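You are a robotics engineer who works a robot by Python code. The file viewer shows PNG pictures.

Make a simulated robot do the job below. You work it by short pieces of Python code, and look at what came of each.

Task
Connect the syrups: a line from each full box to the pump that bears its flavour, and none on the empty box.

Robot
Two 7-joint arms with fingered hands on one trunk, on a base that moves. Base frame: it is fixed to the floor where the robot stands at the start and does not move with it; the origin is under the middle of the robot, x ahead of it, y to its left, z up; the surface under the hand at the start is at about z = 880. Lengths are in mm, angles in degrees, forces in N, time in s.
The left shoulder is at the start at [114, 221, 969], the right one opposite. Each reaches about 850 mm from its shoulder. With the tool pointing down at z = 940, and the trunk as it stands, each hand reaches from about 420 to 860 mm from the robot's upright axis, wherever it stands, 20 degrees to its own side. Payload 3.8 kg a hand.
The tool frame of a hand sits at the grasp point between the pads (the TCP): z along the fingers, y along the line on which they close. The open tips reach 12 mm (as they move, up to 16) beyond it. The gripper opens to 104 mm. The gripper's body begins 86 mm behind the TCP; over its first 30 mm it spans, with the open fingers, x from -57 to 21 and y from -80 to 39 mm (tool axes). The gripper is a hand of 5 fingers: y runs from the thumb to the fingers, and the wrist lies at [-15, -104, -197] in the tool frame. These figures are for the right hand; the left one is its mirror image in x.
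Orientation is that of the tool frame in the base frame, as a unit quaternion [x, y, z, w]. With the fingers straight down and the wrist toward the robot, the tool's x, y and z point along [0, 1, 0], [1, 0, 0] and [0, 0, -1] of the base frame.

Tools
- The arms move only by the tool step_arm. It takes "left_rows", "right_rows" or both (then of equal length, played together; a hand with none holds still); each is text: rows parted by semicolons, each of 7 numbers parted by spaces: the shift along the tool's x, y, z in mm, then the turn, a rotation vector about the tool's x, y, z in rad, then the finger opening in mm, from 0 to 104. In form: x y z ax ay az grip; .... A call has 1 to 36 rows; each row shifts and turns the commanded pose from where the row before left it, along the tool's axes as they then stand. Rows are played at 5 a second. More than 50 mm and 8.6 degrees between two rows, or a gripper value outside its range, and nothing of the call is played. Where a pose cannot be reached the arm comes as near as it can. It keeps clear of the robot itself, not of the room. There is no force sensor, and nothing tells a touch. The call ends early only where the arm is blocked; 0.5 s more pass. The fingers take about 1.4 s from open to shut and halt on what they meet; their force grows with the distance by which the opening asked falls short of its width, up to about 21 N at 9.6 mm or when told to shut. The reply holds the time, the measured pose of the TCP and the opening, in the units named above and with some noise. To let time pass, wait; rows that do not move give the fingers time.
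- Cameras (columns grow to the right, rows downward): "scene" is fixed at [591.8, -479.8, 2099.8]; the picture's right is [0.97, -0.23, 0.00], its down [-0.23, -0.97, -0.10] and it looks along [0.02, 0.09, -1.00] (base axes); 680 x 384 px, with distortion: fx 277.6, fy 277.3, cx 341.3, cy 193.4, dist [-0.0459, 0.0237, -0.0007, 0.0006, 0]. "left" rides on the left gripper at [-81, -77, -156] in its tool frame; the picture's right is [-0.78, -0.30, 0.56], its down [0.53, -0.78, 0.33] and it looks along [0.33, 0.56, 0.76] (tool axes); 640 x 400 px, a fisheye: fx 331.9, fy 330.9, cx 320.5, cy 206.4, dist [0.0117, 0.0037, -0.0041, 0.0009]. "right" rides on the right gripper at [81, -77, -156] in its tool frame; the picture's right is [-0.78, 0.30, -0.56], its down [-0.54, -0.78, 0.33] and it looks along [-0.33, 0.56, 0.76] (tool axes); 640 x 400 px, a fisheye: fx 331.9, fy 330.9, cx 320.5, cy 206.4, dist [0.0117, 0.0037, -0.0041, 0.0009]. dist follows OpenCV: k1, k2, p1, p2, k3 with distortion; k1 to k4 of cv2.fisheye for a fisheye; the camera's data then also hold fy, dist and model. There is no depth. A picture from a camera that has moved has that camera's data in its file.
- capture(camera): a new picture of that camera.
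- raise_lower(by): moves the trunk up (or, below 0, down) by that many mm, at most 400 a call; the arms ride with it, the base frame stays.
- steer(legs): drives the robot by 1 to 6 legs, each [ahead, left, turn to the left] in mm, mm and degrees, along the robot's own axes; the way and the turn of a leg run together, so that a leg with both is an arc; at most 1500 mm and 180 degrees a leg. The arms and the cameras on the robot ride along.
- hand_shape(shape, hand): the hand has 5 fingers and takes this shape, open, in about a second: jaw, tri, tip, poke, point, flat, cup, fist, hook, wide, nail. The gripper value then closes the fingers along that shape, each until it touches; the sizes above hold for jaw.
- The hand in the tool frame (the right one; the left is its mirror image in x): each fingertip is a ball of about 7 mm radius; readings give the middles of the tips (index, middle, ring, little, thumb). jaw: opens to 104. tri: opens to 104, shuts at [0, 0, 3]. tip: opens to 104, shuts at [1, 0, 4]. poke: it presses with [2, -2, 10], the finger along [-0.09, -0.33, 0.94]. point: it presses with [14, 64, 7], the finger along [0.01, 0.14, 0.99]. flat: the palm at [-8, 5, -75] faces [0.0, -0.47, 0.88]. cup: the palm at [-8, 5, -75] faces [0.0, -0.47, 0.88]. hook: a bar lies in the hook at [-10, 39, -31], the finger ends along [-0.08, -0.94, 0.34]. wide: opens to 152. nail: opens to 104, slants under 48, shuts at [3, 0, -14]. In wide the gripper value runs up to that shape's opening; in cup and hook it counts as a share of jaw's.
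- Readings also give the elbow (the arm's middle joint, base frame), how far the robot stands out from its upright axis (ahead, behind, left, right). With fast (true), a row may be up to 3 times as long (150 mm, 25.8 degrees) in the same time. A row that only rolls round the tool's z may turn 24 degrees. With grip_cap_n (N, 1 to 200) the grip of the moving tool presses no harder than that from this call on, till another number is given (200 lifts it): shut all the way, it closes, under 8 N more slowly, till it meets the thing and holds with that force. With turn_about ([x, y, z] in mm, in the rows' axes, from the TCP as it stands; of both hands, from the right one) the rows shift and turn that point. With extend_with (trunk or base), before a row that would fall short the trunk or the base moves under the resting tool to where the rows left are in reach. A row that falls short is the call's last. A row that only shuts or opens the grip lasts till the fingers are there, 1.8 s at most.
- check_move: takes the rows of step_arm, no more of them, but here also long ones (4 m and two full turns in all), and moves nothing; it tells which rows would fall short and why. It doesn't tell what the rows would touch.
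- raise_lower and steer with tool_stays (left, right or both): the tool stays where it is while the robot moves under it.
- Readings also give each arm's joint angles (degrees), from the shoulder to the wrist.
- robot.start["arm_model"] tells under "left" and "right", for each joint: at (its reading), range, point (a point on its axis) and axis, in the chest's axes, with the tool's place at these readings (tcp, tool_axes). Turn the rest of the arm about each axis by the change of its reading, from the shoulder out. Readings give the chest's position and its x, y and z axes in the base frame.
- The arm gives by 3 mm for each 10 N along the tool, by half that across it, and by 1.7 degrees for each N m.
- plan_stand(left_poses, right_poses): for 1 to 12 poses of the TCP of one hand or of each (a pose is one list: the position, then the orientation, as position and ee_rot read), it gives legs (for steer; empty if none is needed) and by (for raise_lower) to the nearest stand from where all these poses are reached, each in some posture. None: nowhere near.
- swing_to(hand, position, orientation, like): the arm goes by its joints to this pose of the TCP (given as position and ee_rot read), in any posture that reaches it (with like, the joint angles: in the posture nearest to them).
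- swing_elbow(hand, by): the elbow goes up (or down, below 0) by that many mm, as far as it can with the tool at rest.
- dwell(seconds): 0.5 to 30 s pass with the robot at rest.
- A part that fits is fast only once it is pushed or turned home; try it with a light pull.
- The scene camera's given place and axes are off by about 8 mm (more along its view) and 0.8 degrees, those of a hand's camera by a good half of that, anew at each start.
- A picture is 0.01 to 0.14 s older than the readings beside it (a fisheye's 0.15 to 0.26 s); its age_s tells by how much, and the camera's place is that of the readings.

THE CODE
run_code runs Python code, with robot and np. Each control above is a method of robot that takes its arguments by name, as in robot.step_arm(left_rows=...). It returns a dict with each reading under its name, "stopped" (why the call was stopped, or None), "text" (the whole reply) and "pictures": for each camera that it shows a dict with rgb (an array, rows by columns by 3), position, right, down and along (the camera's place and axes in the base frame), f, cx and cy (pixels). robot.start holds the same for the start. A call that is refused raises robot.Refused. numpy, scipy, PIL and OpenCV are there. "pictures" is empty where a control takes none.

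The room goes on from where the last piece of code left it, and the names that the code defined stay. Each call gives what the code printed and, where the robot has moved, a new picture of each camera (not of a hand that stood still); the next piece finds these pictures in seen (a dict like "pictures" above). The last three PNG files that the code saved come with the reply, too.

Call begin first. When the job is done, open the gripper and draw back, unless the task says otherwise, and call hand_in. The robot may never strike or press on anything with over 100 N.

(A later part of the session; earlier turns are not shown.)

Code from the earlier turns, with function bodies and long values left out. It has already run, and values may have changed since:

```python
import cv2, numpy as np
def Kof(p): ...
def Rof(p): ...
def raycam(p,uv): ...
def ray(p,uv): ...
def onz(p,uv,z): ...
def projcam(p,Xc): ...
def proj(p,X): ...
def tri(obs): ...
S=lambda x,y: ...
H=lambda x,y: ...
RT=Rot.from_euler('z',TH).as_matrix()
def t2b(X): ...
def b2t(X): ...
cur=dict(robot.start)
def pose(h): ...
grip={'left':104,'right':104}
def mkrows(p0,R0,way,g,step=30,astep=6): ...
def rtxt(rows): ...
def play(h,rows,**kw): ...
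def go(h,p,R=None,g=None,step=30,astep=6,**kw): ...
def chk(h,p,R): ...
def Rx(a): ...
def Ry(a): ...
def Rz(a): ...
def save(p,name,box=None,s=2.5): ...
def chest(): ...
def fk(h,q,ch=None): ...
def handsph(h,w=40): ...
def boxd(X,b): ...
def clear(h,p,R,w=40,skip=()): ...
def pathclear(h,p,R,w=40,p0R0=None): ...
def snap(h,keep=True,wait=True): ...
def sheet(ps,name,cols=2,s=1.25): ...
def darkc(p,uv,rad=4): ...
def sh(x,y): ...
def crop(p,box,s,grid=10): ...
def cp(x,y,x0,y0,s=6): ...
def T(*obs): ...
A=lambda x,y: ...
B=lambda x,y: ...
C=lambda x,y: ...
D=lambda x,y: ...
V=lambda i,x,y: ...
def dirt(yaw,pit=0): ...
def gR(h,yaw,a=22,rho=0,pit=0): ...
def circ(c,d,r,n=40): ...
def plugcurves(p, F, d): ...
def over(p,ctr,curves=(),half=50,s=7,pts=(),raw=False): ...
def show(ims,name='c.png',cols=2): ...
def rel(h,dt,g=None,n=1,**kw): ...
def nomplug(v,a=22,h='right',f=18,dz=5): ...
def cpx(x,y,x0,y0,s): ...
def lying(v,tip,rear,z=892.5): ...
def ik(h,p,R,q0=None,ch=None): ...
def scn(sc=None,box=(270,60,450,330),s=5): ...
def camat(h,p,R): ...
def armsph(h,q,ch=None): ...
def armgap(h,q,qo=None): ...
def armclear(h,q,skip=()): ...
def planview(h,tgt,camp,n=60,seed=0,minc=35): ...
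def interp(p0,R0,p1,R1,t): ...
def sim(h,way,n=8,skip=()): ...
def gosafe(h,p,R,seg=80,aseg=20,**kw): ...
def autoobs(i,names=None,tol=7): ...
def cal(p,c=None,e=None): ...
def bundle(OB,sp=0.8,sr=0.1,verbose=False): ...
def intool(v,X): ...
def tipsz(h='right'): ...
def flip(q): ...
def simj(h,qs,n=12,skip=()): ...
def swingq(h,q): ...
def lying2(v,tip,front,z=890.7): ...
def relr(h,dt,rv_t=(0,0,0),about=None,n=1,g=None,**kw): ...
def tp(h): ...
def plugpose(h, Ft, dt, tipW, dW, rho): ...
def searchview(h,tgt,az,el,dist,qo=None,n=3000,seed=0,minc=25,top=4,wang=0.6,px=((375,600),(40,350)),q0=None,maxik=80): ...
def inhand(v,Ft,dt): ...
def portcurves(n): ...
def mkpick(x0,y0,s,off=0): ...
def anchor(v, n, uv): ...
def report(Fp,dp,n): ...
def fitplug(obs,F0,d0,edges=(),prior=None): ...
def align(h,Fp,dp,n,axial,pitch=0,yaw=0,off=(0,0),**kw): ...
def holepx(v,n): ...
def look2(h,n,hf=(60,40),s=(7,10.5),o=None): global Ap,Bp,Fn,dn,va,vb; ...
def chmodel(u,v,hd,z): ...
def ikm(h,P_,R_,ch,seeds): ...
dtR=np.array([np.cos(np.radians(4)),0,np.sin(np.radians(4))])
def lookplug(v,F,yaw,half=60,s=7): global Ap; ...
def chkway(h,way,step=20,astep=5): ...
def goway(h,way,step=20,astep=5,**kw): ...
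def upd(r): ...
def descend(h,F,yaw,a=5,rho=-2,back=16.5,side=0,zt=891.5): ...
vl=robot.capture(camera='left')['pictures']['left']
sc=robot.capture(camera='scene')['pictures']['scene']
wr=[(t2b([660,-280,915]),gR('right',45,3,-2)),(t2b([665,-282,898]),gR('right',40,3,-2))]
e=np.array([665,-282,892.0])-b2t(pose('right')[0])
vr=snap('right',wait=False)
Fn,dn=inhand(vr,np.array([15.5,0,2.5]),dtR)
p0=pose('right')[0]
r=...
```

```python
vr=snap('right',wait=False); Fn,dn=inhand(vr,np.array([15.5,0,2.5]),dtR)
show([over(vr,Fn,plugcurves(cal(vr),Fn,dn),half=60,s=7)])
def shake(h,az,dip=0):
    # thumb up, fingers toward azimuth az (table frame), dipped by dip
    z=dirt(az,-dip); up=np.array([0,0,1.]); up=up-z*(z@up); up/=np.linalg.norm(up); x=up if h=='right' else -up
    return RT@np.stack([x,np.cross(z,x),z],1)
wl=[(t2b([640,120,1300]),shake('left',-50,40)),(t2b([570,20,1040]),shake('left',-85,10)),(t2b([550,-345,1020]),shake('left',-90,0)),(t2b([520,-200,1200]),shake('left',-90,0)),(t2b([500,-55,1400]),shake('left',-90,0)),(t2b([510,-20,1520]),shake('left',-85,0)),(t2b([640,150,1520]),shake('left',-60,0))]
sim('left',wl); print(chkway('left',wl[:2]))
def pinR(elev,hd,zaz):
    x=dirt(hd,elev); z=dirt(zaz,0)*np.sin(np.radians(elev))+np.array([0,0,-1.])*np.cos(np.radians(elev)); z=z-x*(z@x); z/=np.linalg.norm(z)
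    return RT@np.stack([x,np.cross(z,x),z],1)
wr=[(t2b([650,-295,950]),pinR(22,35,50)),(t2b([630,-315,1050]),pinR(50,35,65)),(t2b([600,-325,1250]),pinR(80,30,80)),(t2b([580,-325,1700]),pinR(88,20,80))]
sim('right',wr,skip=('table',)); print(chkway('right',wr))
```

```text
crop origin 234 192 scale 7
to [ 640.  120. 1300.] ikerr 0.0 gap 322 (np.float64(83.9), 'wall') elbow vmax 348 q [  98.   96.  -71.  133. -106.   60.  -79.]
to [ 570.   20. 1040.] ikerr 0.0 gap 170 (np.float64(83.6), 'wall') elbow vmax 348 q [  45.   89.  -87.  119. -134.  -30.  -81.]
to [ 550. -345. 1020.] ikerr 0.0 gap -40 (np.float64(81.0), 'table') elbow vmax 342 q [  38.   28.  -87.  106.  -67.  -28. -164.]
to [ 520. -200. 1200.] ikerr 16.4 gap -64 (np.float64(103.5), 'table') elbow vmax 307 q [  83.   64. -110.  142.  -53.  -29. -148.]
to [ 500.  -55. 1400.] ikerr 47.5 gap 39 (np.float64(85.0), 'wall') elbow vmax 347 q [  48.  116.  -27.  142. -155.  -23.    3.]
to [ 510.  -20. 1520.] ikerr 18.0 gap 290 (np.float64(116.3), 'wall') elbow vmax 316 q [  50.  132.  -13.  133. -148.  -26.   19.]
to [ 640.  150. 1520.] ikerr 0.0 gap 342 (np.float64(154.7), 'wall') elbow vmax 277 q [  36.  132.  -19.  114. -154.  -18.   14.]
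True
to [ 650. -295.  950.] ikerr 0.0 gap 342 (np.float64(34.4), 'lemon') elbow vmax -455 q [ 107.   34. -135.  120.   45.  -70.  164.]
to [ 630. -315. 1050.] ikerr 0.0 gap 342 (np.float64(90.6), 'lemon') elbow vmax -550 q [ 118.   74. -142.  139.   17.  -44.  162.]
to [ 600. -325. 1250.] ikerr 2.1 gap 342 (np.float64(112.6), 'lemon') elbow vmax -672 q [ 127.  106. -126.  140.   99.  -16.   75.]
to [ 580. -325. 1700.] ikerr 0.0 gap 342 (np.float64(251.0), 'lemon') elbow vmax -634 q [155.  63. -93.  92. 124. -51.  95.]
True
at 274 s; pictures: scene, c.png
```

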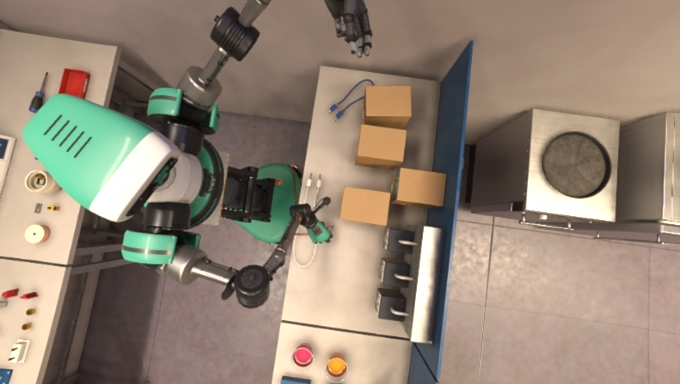

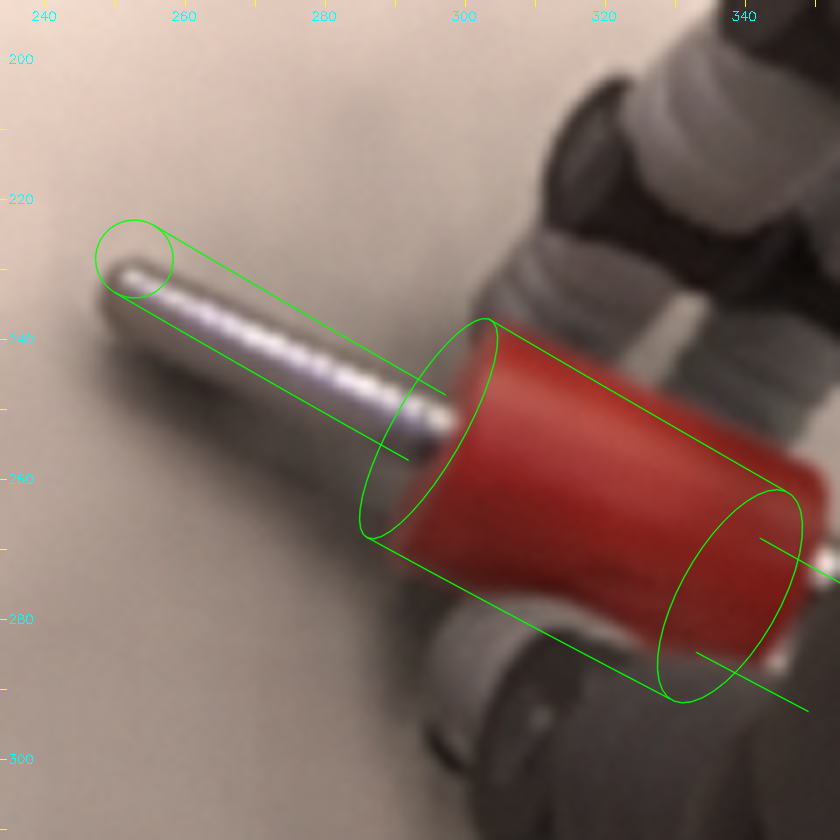

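```python
wr=[(t2b([690,-305,895]),gR('right',20,6,0)),(t2b([755,-400,895]),gR('right',-8,6,0))]
sim('right',wr,skip=('table',)); print(chkway('right',wr))
qR=np.array(cur['right_joint angles'])
for w in wr: qR=ik('right',*w,qR)[0]
keep=cur['right_joint angles']; cur['right_joint angles']=list(qR)
RC=gR('left',-108,0,10)
wl=[(t2b([660,60,1280]),gR('left',-80,15,10)),(t2b([610,-180,1050]),RC),(t2b([595,-335,950]),RC),(t2b([595,-335,902]),RC)]
sim('left',wl,skip=('table',)); print(chkway('left',wl[:2]))
cur['right_joint angles']=keep
```

```text
to [ 690. -305.  895.] ikerr 0.0 gap 342 (np.float64(-26.0), 'lemon') elbow vmax -445 q [  96.   17. -131.   90.   68.  -79.  154.]
to [ 755. -400.  895.] ikerr 0.0 gap 342 (np.float64(-27.2), 'lemon') elbow vmax -449 q [  90.   18. -127.   62.   81.  -83.  150.]
True
to [ 660.   60. 1280.] ikerr 0.0 gap 334 (np.float64(128.0), 'wall') elbow vmax 304 q [ 101.   63.  -69.  106.  -92.   91. -121.]
to [ 610. -180. 1050.] ikerr 0.0 gap 45 (np.float64(46.9), 'lemon') elbow vmax 300 q [  86.   29.  -89.  113. -120.   79. -113.]
to [ 595. -335.  950.] ikerr 0.0 gap 16 (np.float64(45.4), 'lemon') elbow vmax 159 q [  77.   -1.  -97.   85. -130.   74. -105.]
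to [ 595. -335.  902.] ikerr 0.0 gap 17 (np.float64(93.3), 'lemon') elbow vmax 22 q [  73.   -3. -101.   81. -134.   69. -104.]
CHECK: 33 rows left hand would fall short: row 33 (row 33: the arm would meet the other arm; short by 14.0 mm and 1.0 degrees; the last pose is in reach with the trunk moved by -50.0 mm; with extend_with the robot looks for a place from which the rows are in reach)
False
at 274 s; pictures: scene
```

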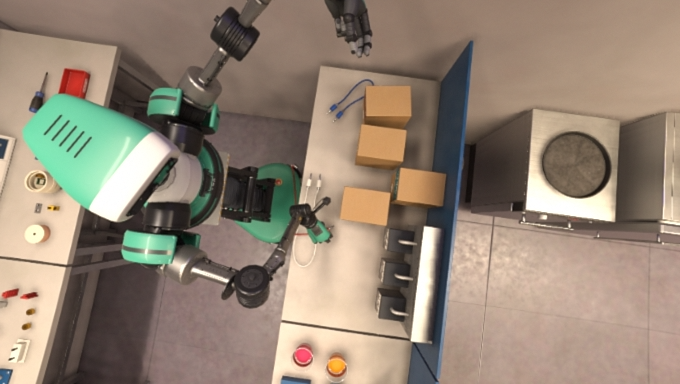

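```python
wr=[(t2b([672,-335,895]),gR('right',32,6,0)),(t2b([705,-385,895]),gR('right',10,6,0)),(t2b([765,-420,895]),gR('right',-10,6,0))]
sim('right',wr,skip=('table',)); print(chkway('right',wr))
qR=np.array(cur['right_joint angles'])
for w in wr: qR=ik('right',*w,qR)[0]
print(b2t(fk('right',qR)[2][[3,5]]))
```

```text
to [ 672. -335.  895.] ikerr 0.0 gap 342 (np.float64(13.3), 'lemon') elbow vmax -450 q [ 101.   25. -136.  102.   59.  -73.  151.]
to [ 705. -385.  895.] ikerr 0.0 gap 342 (np.float64(5.2), 'lemon') elbow vmax -488 q [  97.   25. -133.   88.   70.  -78.  153.]
to [ 765. -420.  895.] ikerr 0.0 gap 342 (np.float64(22.5), 'lemon') elbow vmax -449 q [  89.   18. -128.   57.   82.  -83.  148.]
True
[[ 502.25 -450.22 1258.61]
 [ 748.18 -311.02 1089.59]]
at 274 s; pictures: scene
```

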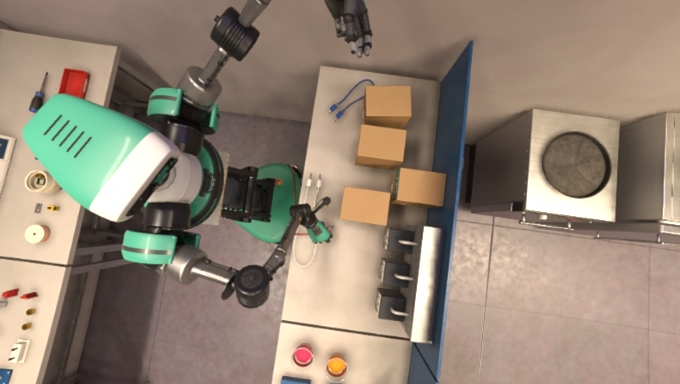

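```python
wr=[(t2b([670,-340,894]),gR('right',38,6,0)),(t2b([690,-395,894]),gR('right',18,6,0)),(t2b([730,-420,894]),gR('right',0,6,0)),(t2b([770,-425,893.5]),gR('right',-12,6,0))]
sim('right',wr,skip=('table',))
goway('right',wr,step=18,astep=6); tp('right'); print(tipsz('right'))
vr=snap('right',wait=False); Fn,dn=inhand(vr,np.array([15.5,0,2.5]),dtR)
show([over(vr,Fn,plugcurves(cal(vr),Fn,dn),half=60,s=7)]); scn(box=(230,140,410,320),s=5)
```

```text
to [ 670. -340.  894.] ikerr 0.0 gap 342 (np.float64(25.5), 'lemon') elbow vmax -451 q [ 102.   27. -138.  105.   55.  -70.  148.]
to [ 690. -395.  894.] ikerr 0.0 gap 342 (np.float64(20.2), 'lemon') elbow vmax -499 q [ 100.   29. -137.   96.   64.  -74.  152.]
to [ 730. -420.  894.] ikerr 0.0 gap 342 (np.float64(40.1), 'lemon') elbow vmax -486 q [  95.   25. -132.   77.   76.  -79.  151.]
to [ 770.  -425.   893.5] ikerr 0.0 gap 342 (np.float64(35.0), 'lemon') elbow vmax -443 q [  88.   16. -128.   53.   83.  -83.  147.]
right at [ 770.54 -424.88  894.1 ] err [0.54 0.12 0.6 ] ang 0.43 elbow [ 494.85 -463.44 1226.8 ] q [80.6, 21.1, -109.5, 54.3, 67.5, -90.5, 145.0]
right w 16.7 [  8.3  14.7   4.1  -8.7  14.8   3.7  -0.1 -14.2   1.7] t 277.7
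[890.79 889.44 892.48]
crop origin 231 195 scale 7
at 278 s; pictures: scene, right, c.png, s.png
```

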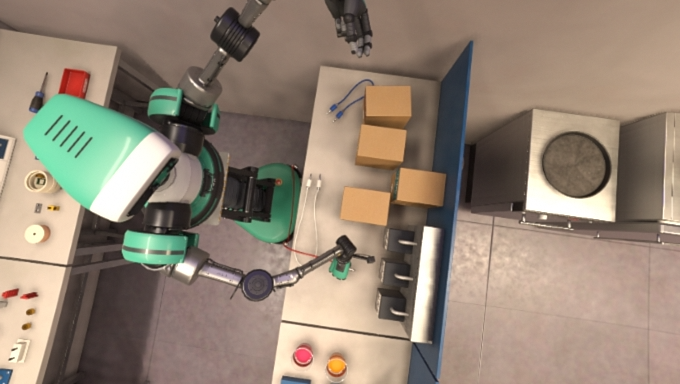

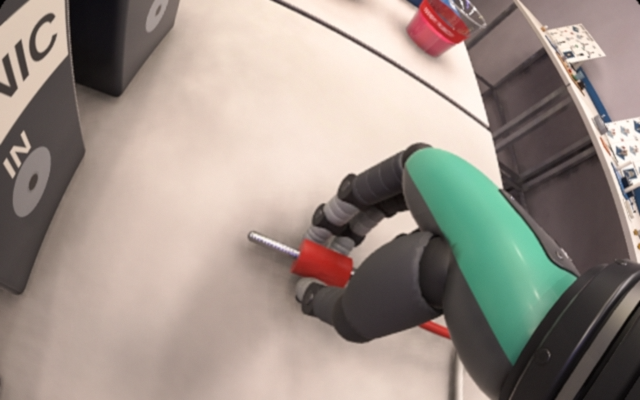

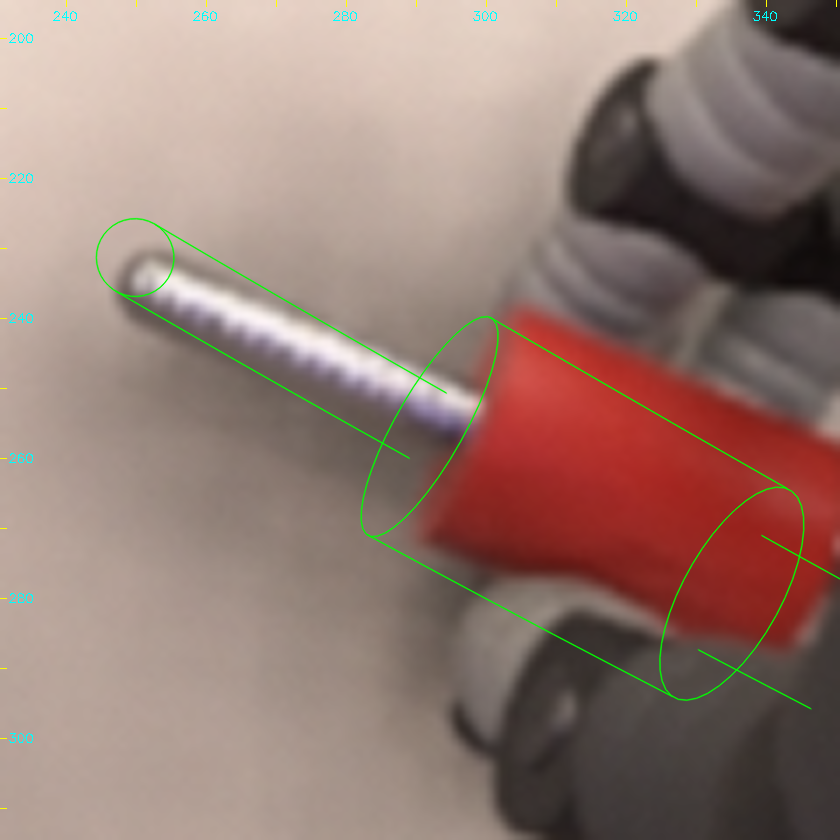

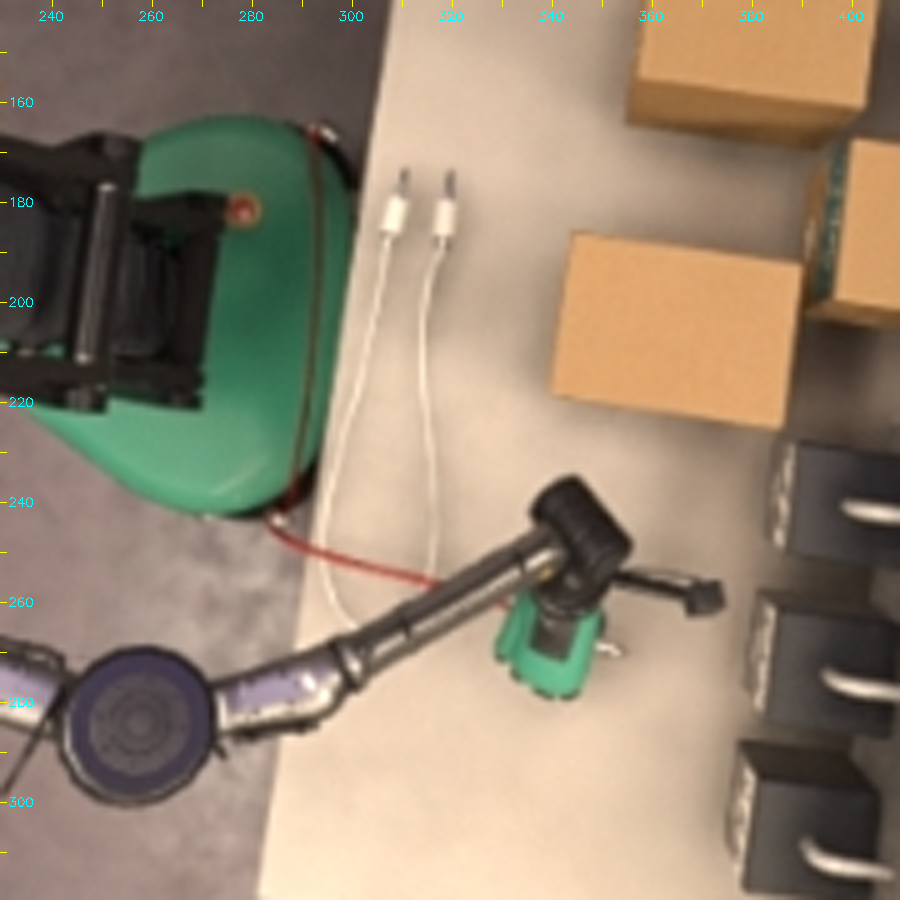

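```python
sc=robot.capture(camera='scene')['pictures']['scene']
print(b2t(onz(sc,[cpx(320,553,230,140,5),cpx(432,581,230,140,5),cpx(508,604,230,140,5)],892)), b2t(onz(sc,[cpx(612,650,230,140,5)],890)), b2t(Fn+27*dn))
RC=gR('left',-103,0,7); yL=RT.T@RC[:,1]
comb=np.array([662,-398,0.]); tc=comb-59*yL*[1,1,0]
wl=[(t2b([640,40,1260]),gR('left',-85,12,7)),(t2b([600,-180,1020]),RC),(t2b([tc[0],tc[1],935]),RC)]
sim('left',wl,skip=('table',)); print(chkway('left',wl))
```

```text
[[ 538.85 -392.08  892.  ]
 [ 637.81 -402.15  892.  ]
 [ 705.14 -412.41  892.  ]] [[ 798.74 -439.04  890.  ]] [ 812.23 -433.94  894.09]
to [ 640.   40. 1260.] ikerr 0.0 gap 335 (np.float64(122.9), 'wall') elbow vmax 309 q [  99.   64.  -69.  115.  -94.   89. -121.]
to [ 600. -180. 1020.] ikerr 0.0 gap 91 (np.float64(54.0), 'lemon') elbow vmax 304 q [  83.   29.  -92.  116. -129.   80. -104.]
to [ 604.94 -384.83  935.  ] ikerr 0.0 gap -7 (np.float64(53.7), 'lemon') elbow vmax 153 q [  74.  -12.  -97.   72. -135.   74. -101.]
True
at 278 s; pictures: scene
```

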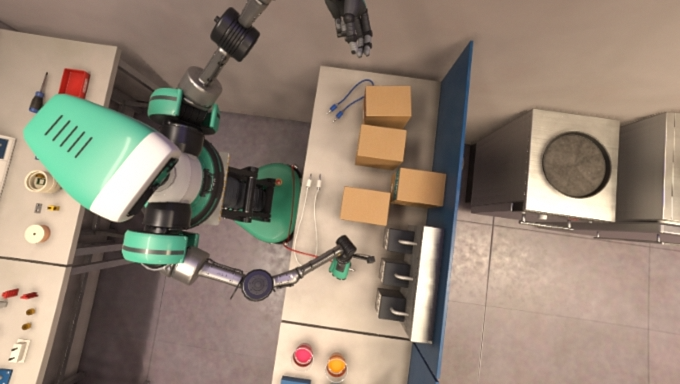

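```python
RC=gR('left',-98,0,7); yL=RT.T@RC[:,1]
comb=np.array([660,-400,0.]); tc=comb-59*yL*[1,1,0]
wl=[(t2b([640,40,1260]),gR('left',-85,12,7)),(t2b([600,-180,1000]),RC),(t2b([600,-290,940]),RC),(t2b([tc[0],tc[1],925]),RC)]
def both(rl,rr,**kw):
    n=max(len(rl),len(rr)); rl=list(rl)+[[0]*6+[rl[-1][6] if rl else grip['left']]]*(n-len(rl)); rr=list(rr)+[[0]*6+[rr[-1][6] if rr else grip['right']]]*(n-len(rr))
    for i in range(0,n,36):
        r=upd(robot.step_arm(left_rows=rtxt(rl[i:i+36]),right_rows=rtxt(rr[i:i+36]),**kw))
        if r['stopped']: break
    grip['left'],grip['right']=rl[-1][6],rr[-1][6]; return r
assert chkway('left',wl,45,8)
both(mkrows(*pose('left'),wl,104,45,8),[],grip_cap_n=6)
print(b2t(pose('left')[0]),tipsz('left')); tp('right')
vl=snap('left'); save(vl,'l.png',s=2)
pts=vl['tp']+vl['tips']@vl['tR'].T; mid=(pts[0]+pts[1])/2; mid[2]=884
show([over(vl,mid,[t2b([[600,-394,886],[660,-400,884],[740,-416,886]])],half=70,s=6,pts=[mid,pts[0],pts[1]])]); print(b2t(mid))
```

```text
[ 601.15 -390.72  925.8 ] [915.03 914.85 931.33]
right w 18.3 [  9.4  16.4   3.4  -8.8  16.9   5.    1.2 -15.2   3.3] t 283.5
crop origin 251 124 scale 6
[ 658.55 -399.95  884.  ]
at 284 s; pictures: scene, left, l.png, c.png
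```

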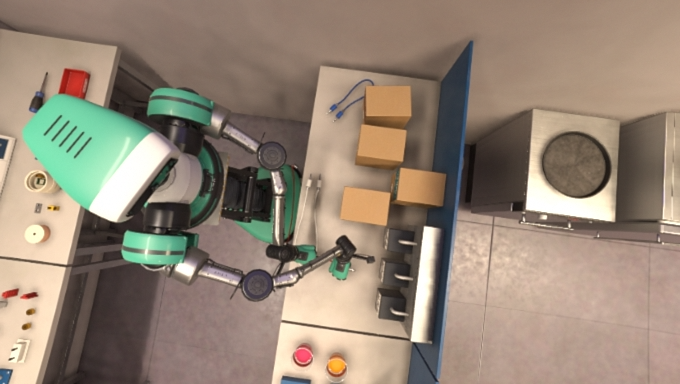

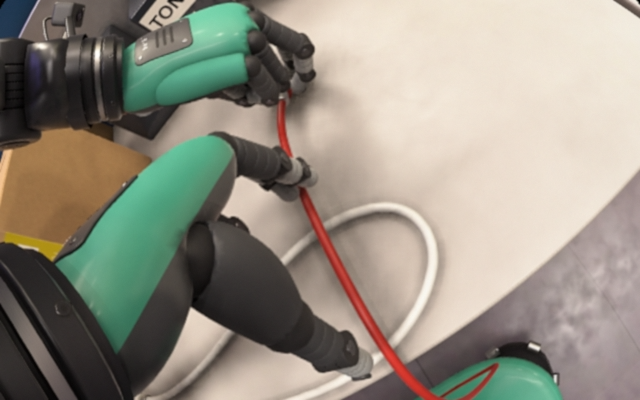

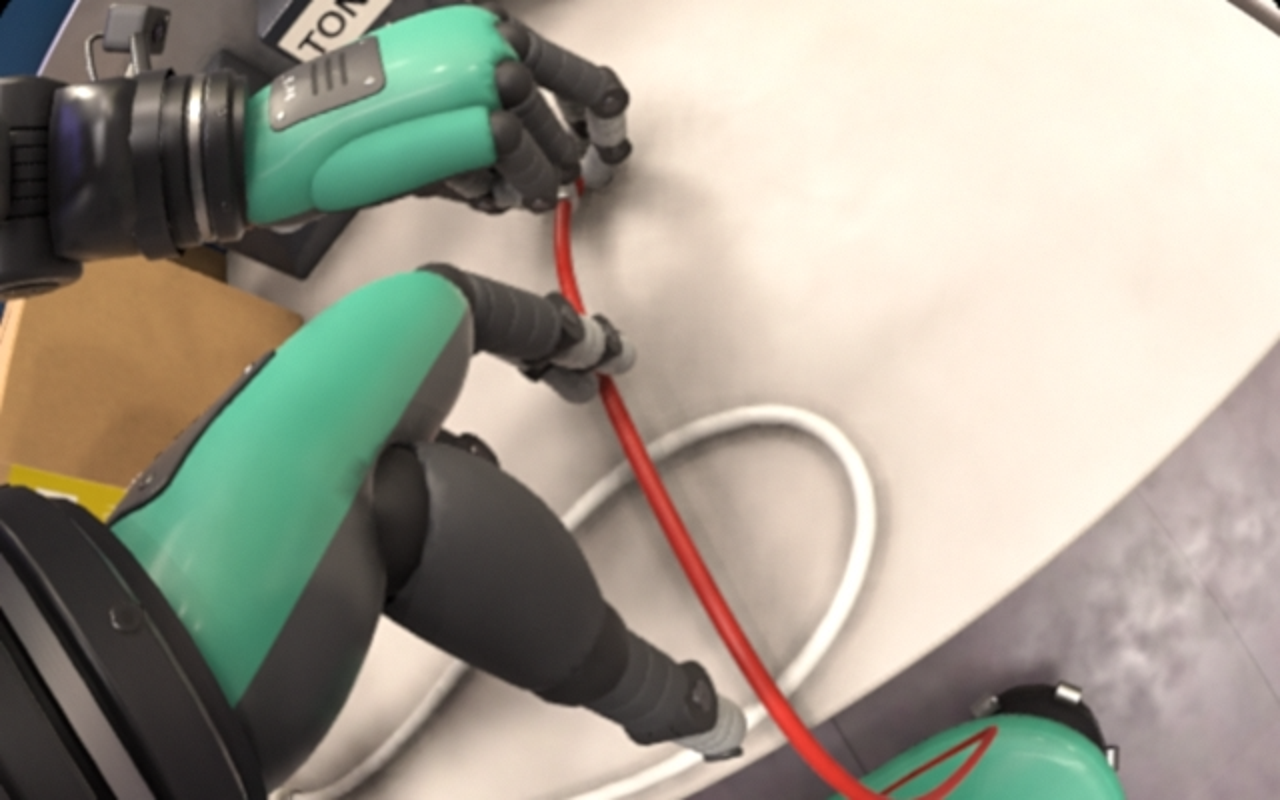

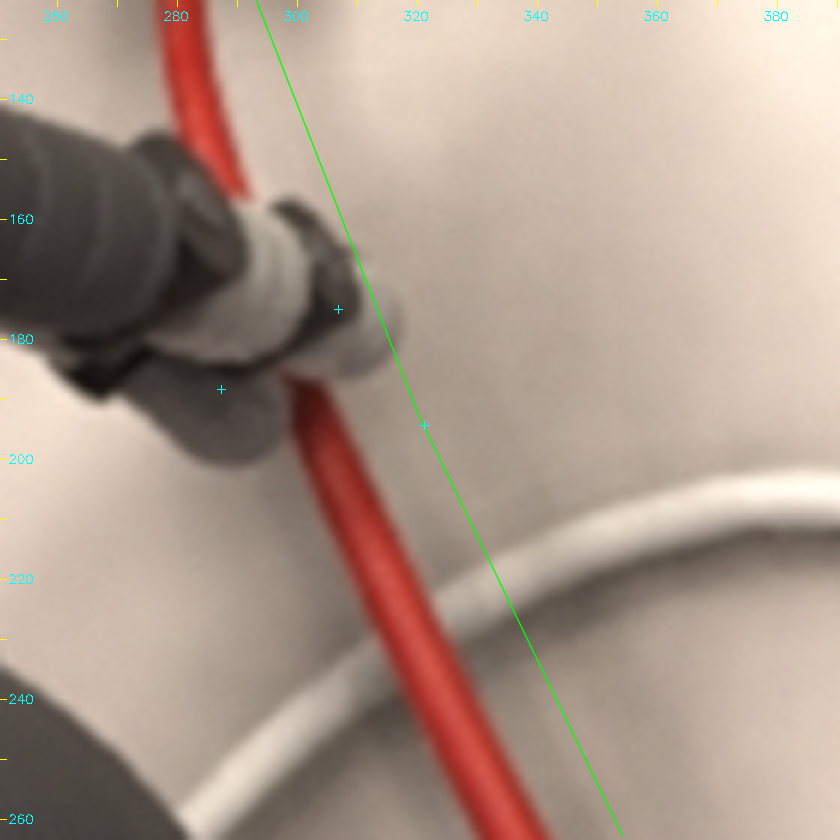

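```python
for z in (886,896,906,916): print(z,b2t(onz(cal(vl),[(303,193),(321,230),(283,137),(385,350)],z)).ravel())
r1_,r2_=ray(cal(vl),[(316.5,231.5),(325,228)]); print(np.arccos(r1_@r2_)*np.linalg.norm(onz(cal(vl),[(321,230)],900)[0]-cal(vl)['position']))
print(b2t(pts[[0,1,4]]))
```

```text
886 [ 669.23 -389.01  886.    634.95 -386.    886.    726.81 -399.94  886.    541.3  -380.7   886.  ]
896 [ 662.11 -392.6   896.    629.57 -389.74  896.    716.78 -402.97  896.    540.68 -384.71  896.  ]
906 [ 655.   -396.18  906.    624.2  -393.48  906.    706.74 -406.01  906.    540.06 -388.72  906.  ]
916 [ 647.88 -399.77  916.    618.82 -397.22  916.    696.7  -409.04  916.    539.44 -392.73  916.  ]
6.056703381189522
[[ 656.95 -408.26  915.18]
 [ 660.14 -391.65  915.02]
 [ 541.94 -382.98  931.16]]
at 284 s; pictures: none, as the robot has not moved
```

```python
rel('left',[0,3.5,0]); rel('left',[0,0,-22],n=3); print(tipsz('left'))
rel('left',[0,0,-6],n=2); print(tipsz('left'),np.array(cur['left_fingertips'])[[0,1]].ravel()); tp('right')
vl=snap('left',wait=False); save(vl,'l.png',s=2); vr=snap('right',wait=False); Fn,dn=inhand(vr,np.array([15.5,0,2.5]),dtR)
show([over(vl,(300,185),half=60,s=6),over(vr,Fn,plugcurves(cal(vr),Fn,dn),half=60,s=6)])
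```

```text
left at(t) [ 600.96 -388.    925.7 ] moved [-0.42  3.05 -0.1 ] w 102.3
left at(t) [ 602.25 -387.73  905.2 ] moved [  1.29   0.28 -20.5 ] w 102.3
[894.58 894.39 910.56]
left at(t) [ 601.14 -388.47  900.4 ] moved [-1.11 -0.75 -4.8 ] w 102.3
[890.04 889.85 905.49] [-9.1 58.3  3.8  8.8 58.5  4. ]
right w 12.6 [ 8.1  9.8  3.4 -9.5 10.2  2.6  0.1 -6.9  1.5] t 286.5
crop origin 240 125 scale 6
crop origin 234 192 scale 6
at 287 s; pictures: scene, right, left, l.png, c.png
```

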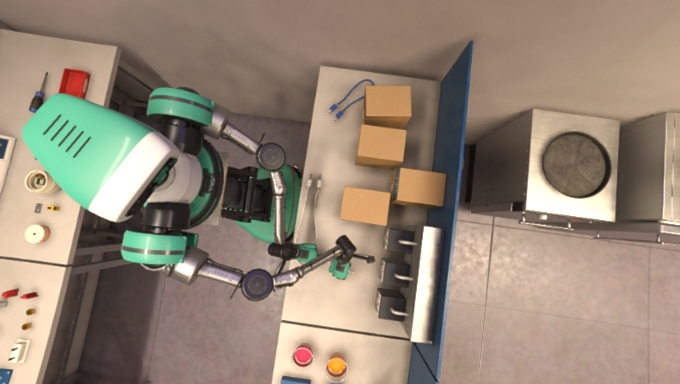

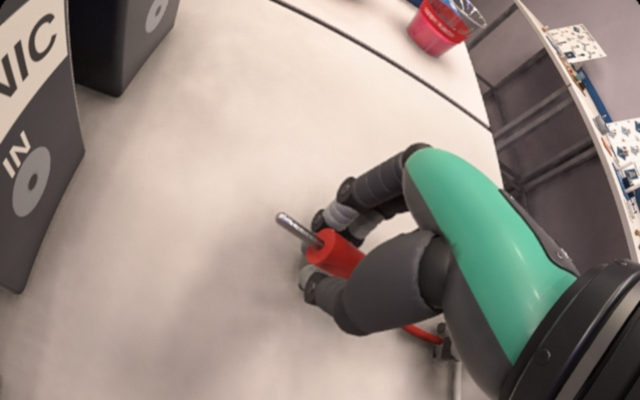

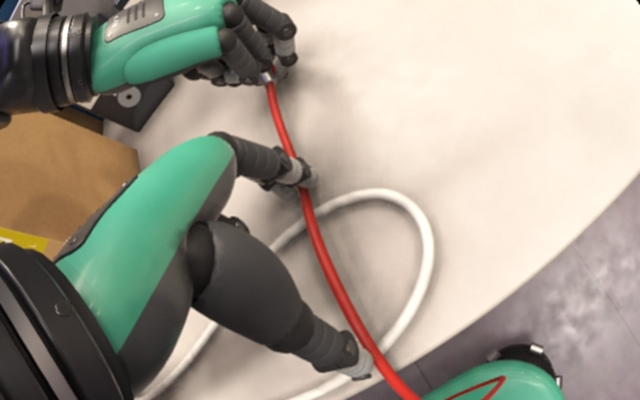

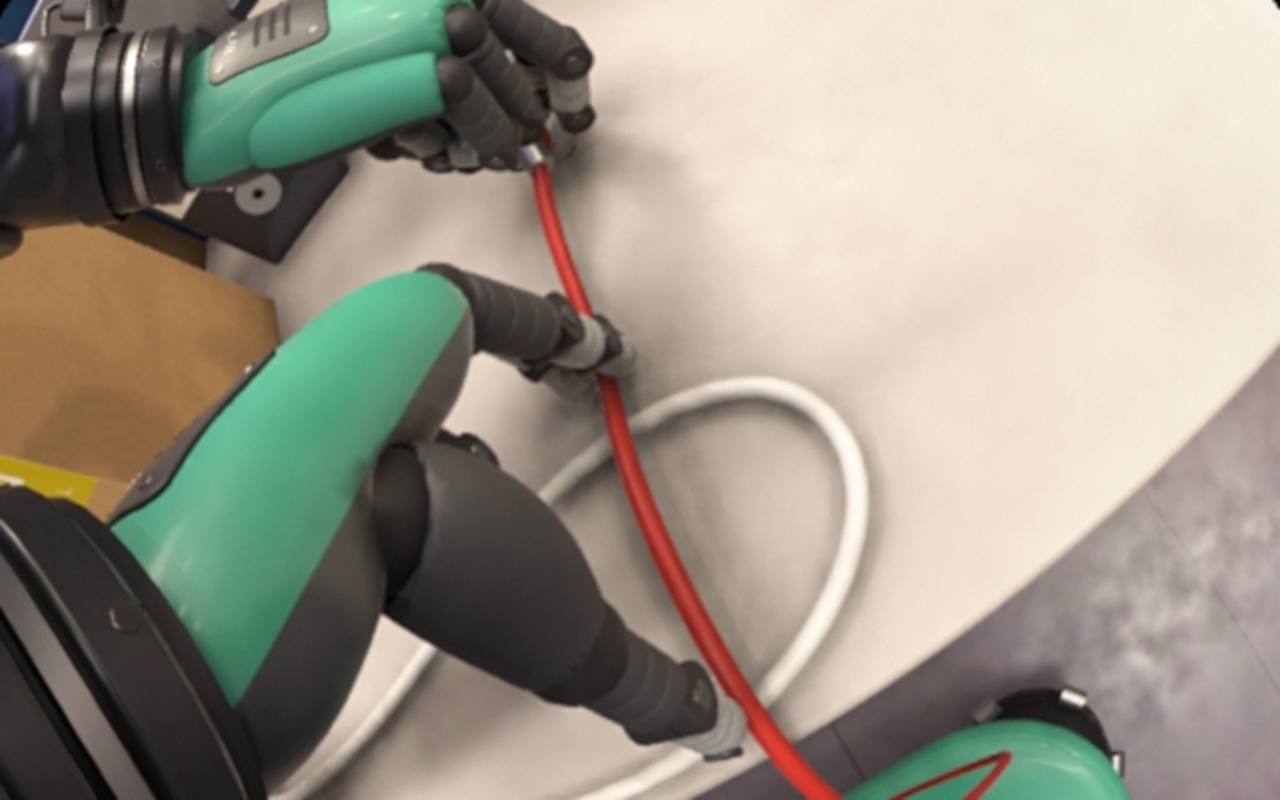

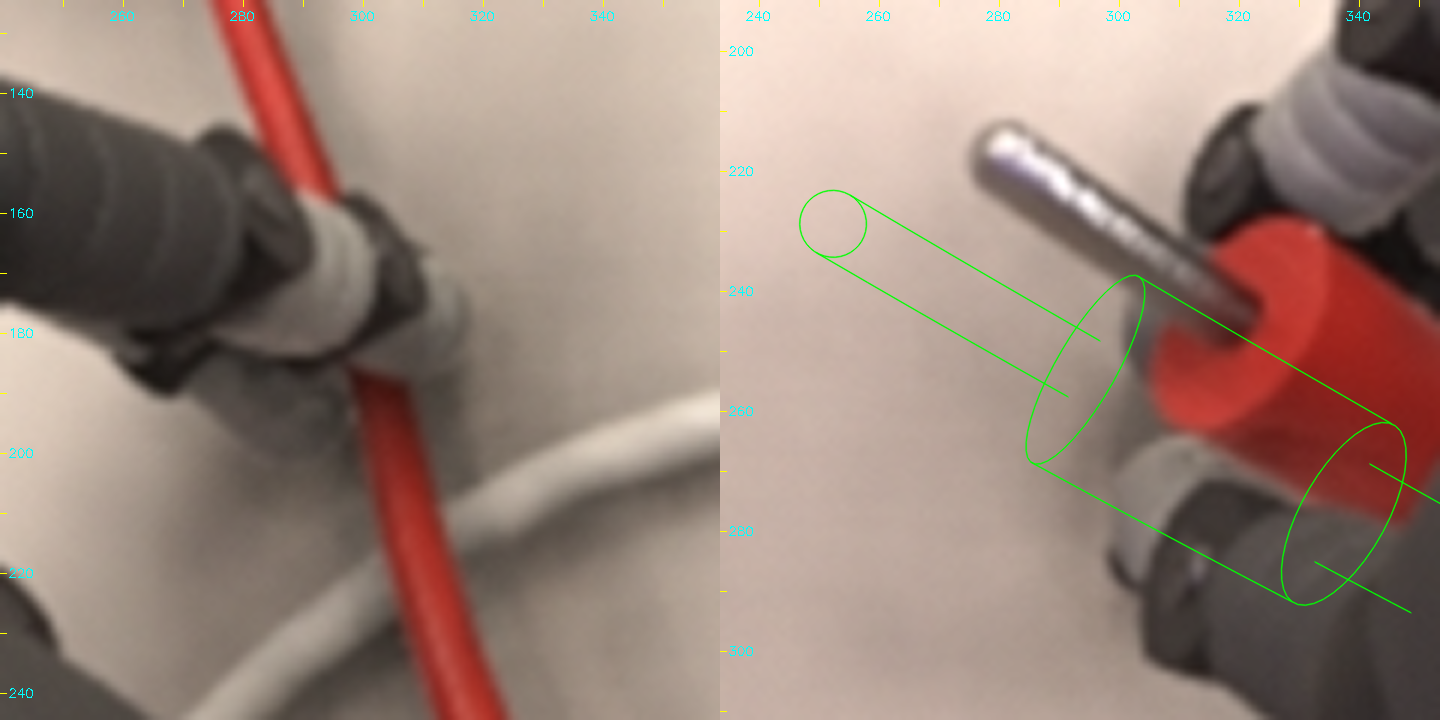

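```python
rel('left',[0,0,-2.5]); print(tipsz('left'),np.array(cur['left_fingertips'])[[0,1]].ravel())
play('right',[[0,0,0,0,0,0,36]],grip_cap_n=12)
v0=snap('right')
vl=snap('left',wait=False); save(vl,'l.png',s=2); save(v0,'r.png',s=2)
```

```text
left at(t) [ 601.07 -388.28  897.1 ] moved [-0.07  0.19 -3.3 ] w 101.8
[887.45 886.89 901.82] [-8.1 58.9  3.4  8.8 58.5  4. ]
at 290 s; pictures: scene, right, l.png, r.png
```

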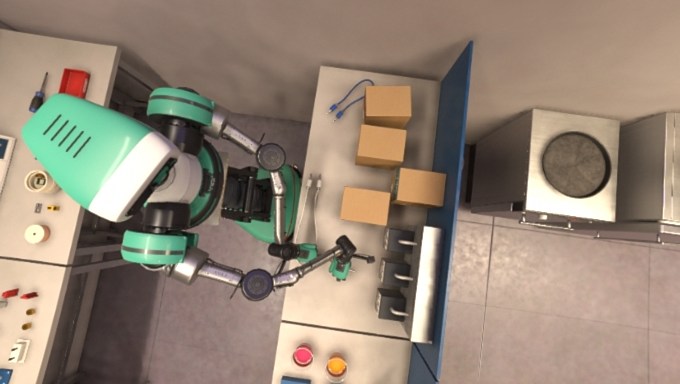

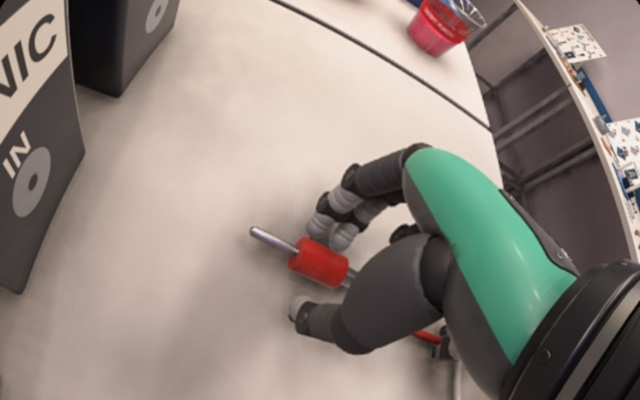

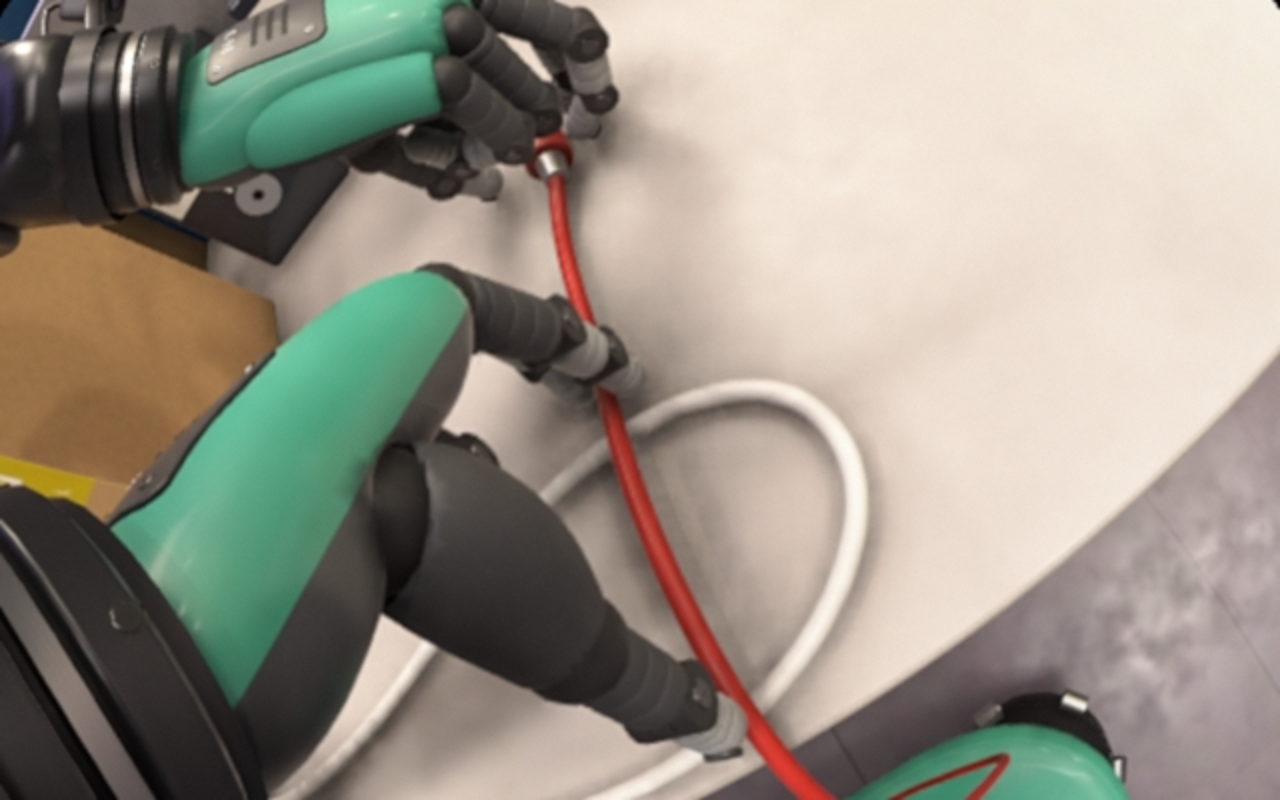

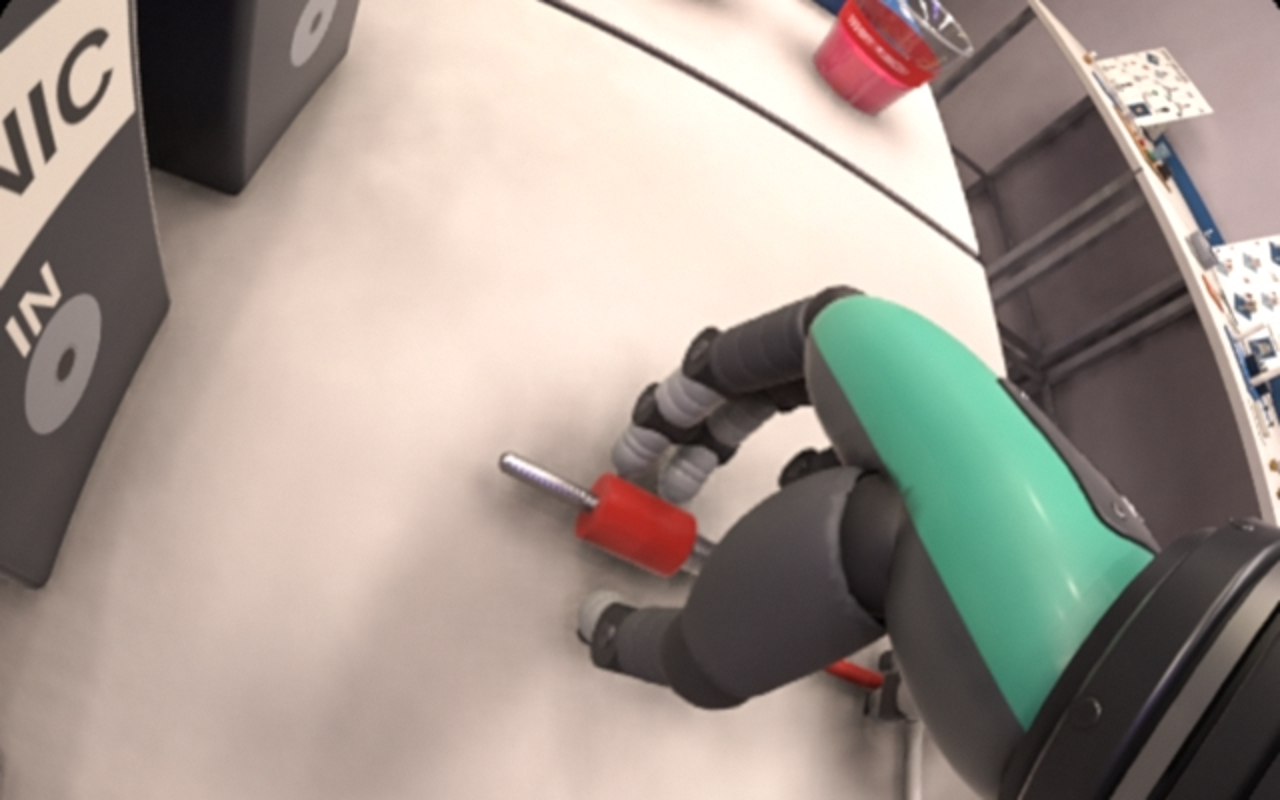

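```python
vr=snap('right',wait=False); F=np.array([786,-428,890.7]);yaw=-12
goway('right',[(pose('right')[0]+[0,0,50],pose('right')[1]),(t2b([770,-520,990]),gR('right',-12,20,10))])
ims=[]
for shp,gs in [('hook',[104,0]),('fist',[0])]:
    upd(robot.hand_shape(shape=shp,hand='right'))
    for g in gs:
        play('right',[[0,0,0,0,0,0,g]]); print(shp,g,cur['right_width'],cur['right_fingertips'])
        a=snap('right',keep=False,wait=False); b=snap('left',keep=False,wait=False)
        ims+=[crop(a,(280,120,540,380),2.3),crop(b,(130,0,390,260),2.3)]
show(ims)
```

```text
right at [ 769.54 -519.1   992.2 ] err [-0.46  0.9   2.2 ] ang 0.22 elbow [ 431.16 -589.12 1277.3 ] q [91.0, 49.8, -106.7, 84.4, 60.1, -84.3, 151.8]
hook 104 40.0 [[8.0, 33.3, -16.7], [-11.5, 37.5, -9.7], [-28.3, 30.8, -15.8], [-47.3, 20.6, -30.5], [50.2, 47.7, -42.1]]
hook 0 3.3 [[8.1, 3.7, -53.1], [-11.0, 3.0, -49.0], [-27.7, 0.1, -53.5], [-43.6, -1.4, -59.3], [38.5, 53.3, -43.1]]
fist 0 96.0 [[5.6, -4.9, -57.5], [-9.0, -6.5, -57.8], [-25.0, -9.8, -62.2], [-37.3, -10.2, -67.1], [19.5, 18.2, -20.0]]
at 300 s; pictures: scene, right, c.png
```

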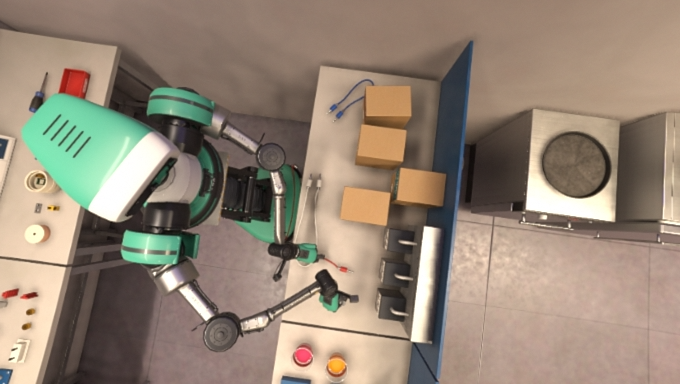

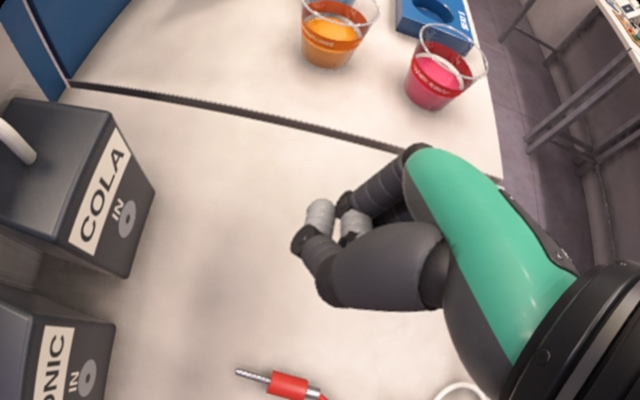

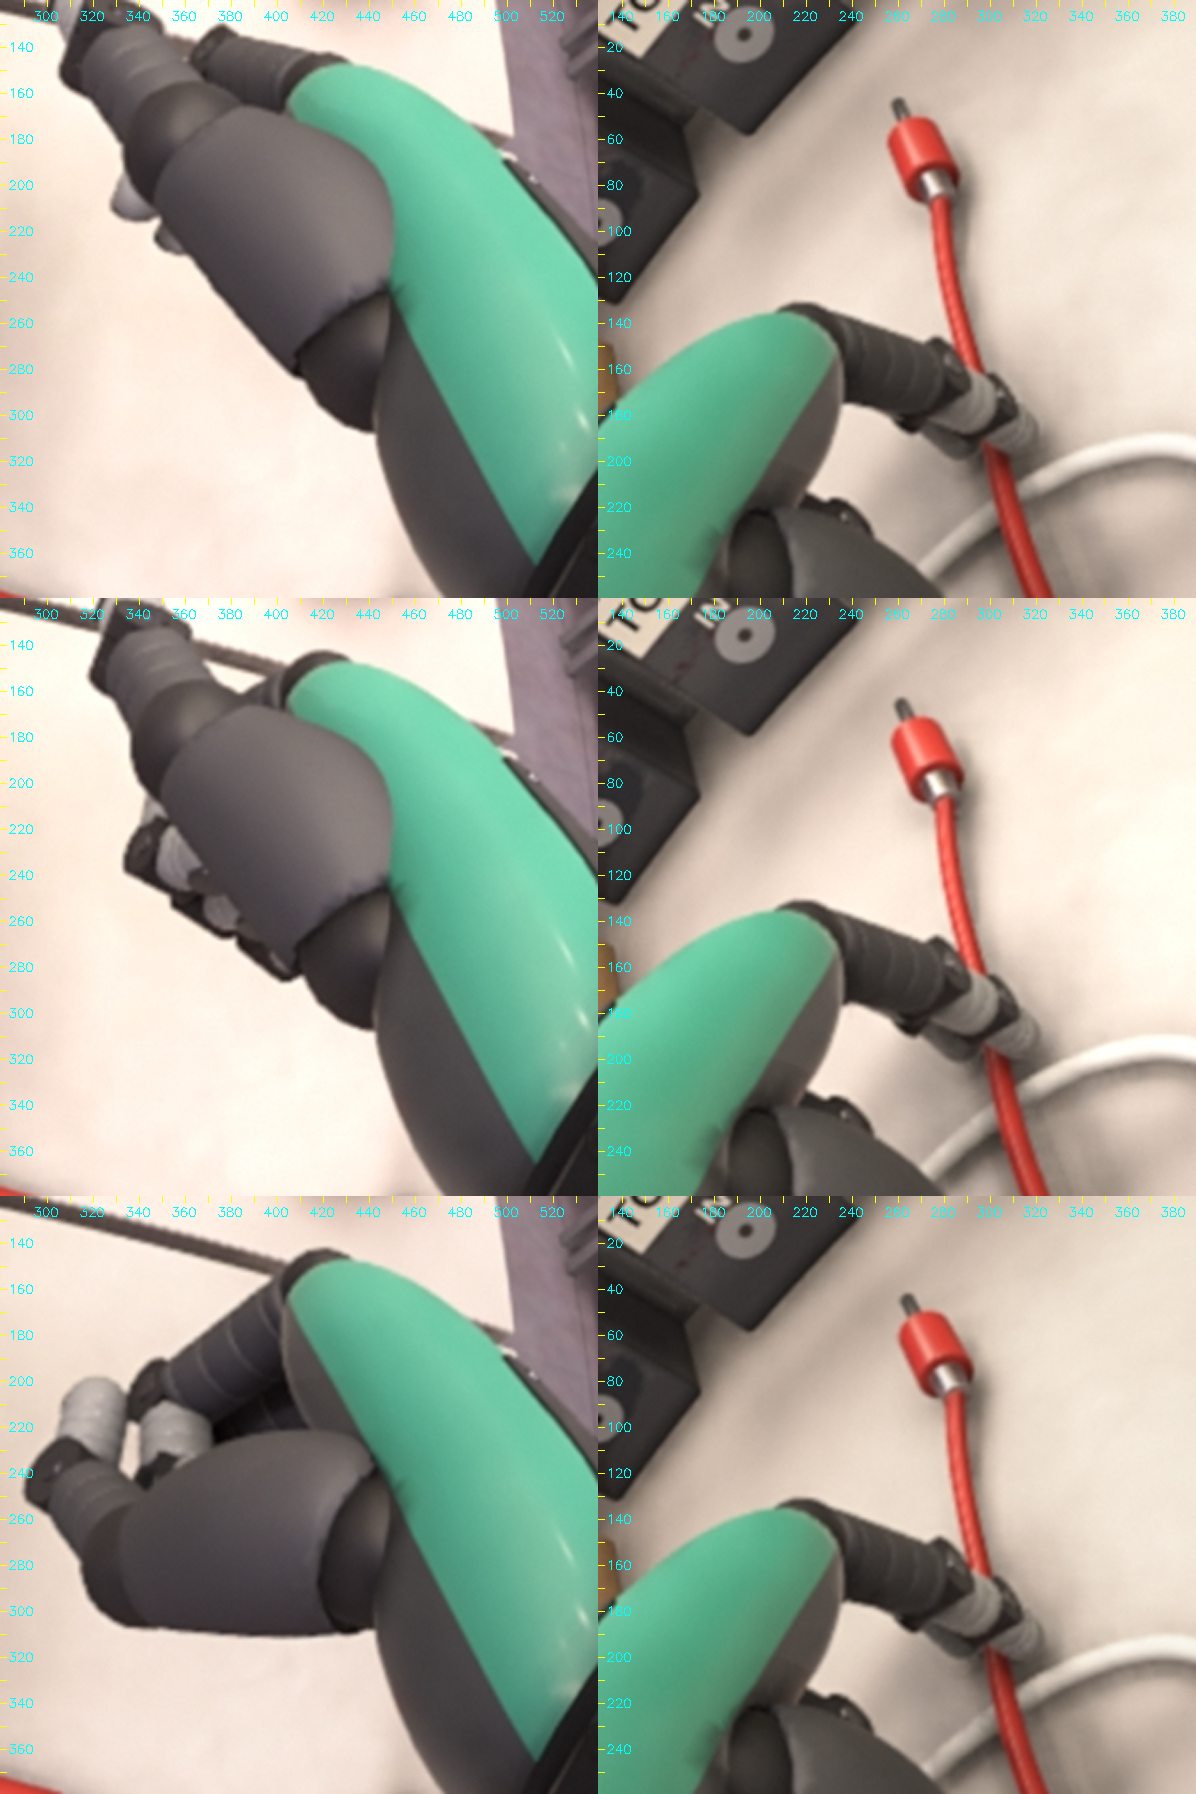

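```python
upd(robot.hand_shape(shape='tri',hand='right')); grip['right']=104
play('right',[[0,0,0,0,0,0,36]])
v1=snap('right',keep=False,wait=False); print(tipsz('left'),np.array(cur['left_fingertips'])[[0,1]].ravel())
rel('left',[0,0,8],n=2); print(tipsz('left'),np.array(cur['left_fingertips'])[[0,1]].ravel())
upd(robot.dwell(seconds=3))
v2=snap('right',keep=False,wait=False); vl=snap('left',keep=False,wait=False)
show([crop(v1,(220,330,360,400),6),crop(v2,(220,330,360,400),6)],cols=1); save(vl,'l.png',s=2)
```

```text
[887.86 888.03 903.9 ] [-7.9 49.5  5.4  8.7 60.   4.1]
left at(t) [ 601.68 -387.09  903.8 ] moved [0.33 1.09 5.3 ] w 101.4
[892.31 892.79 909.77] [-7.8 48.3  5.9  9.1 58.3  4.3]
at 307 s; pictures: scene, right, left, c.png, l.png
```

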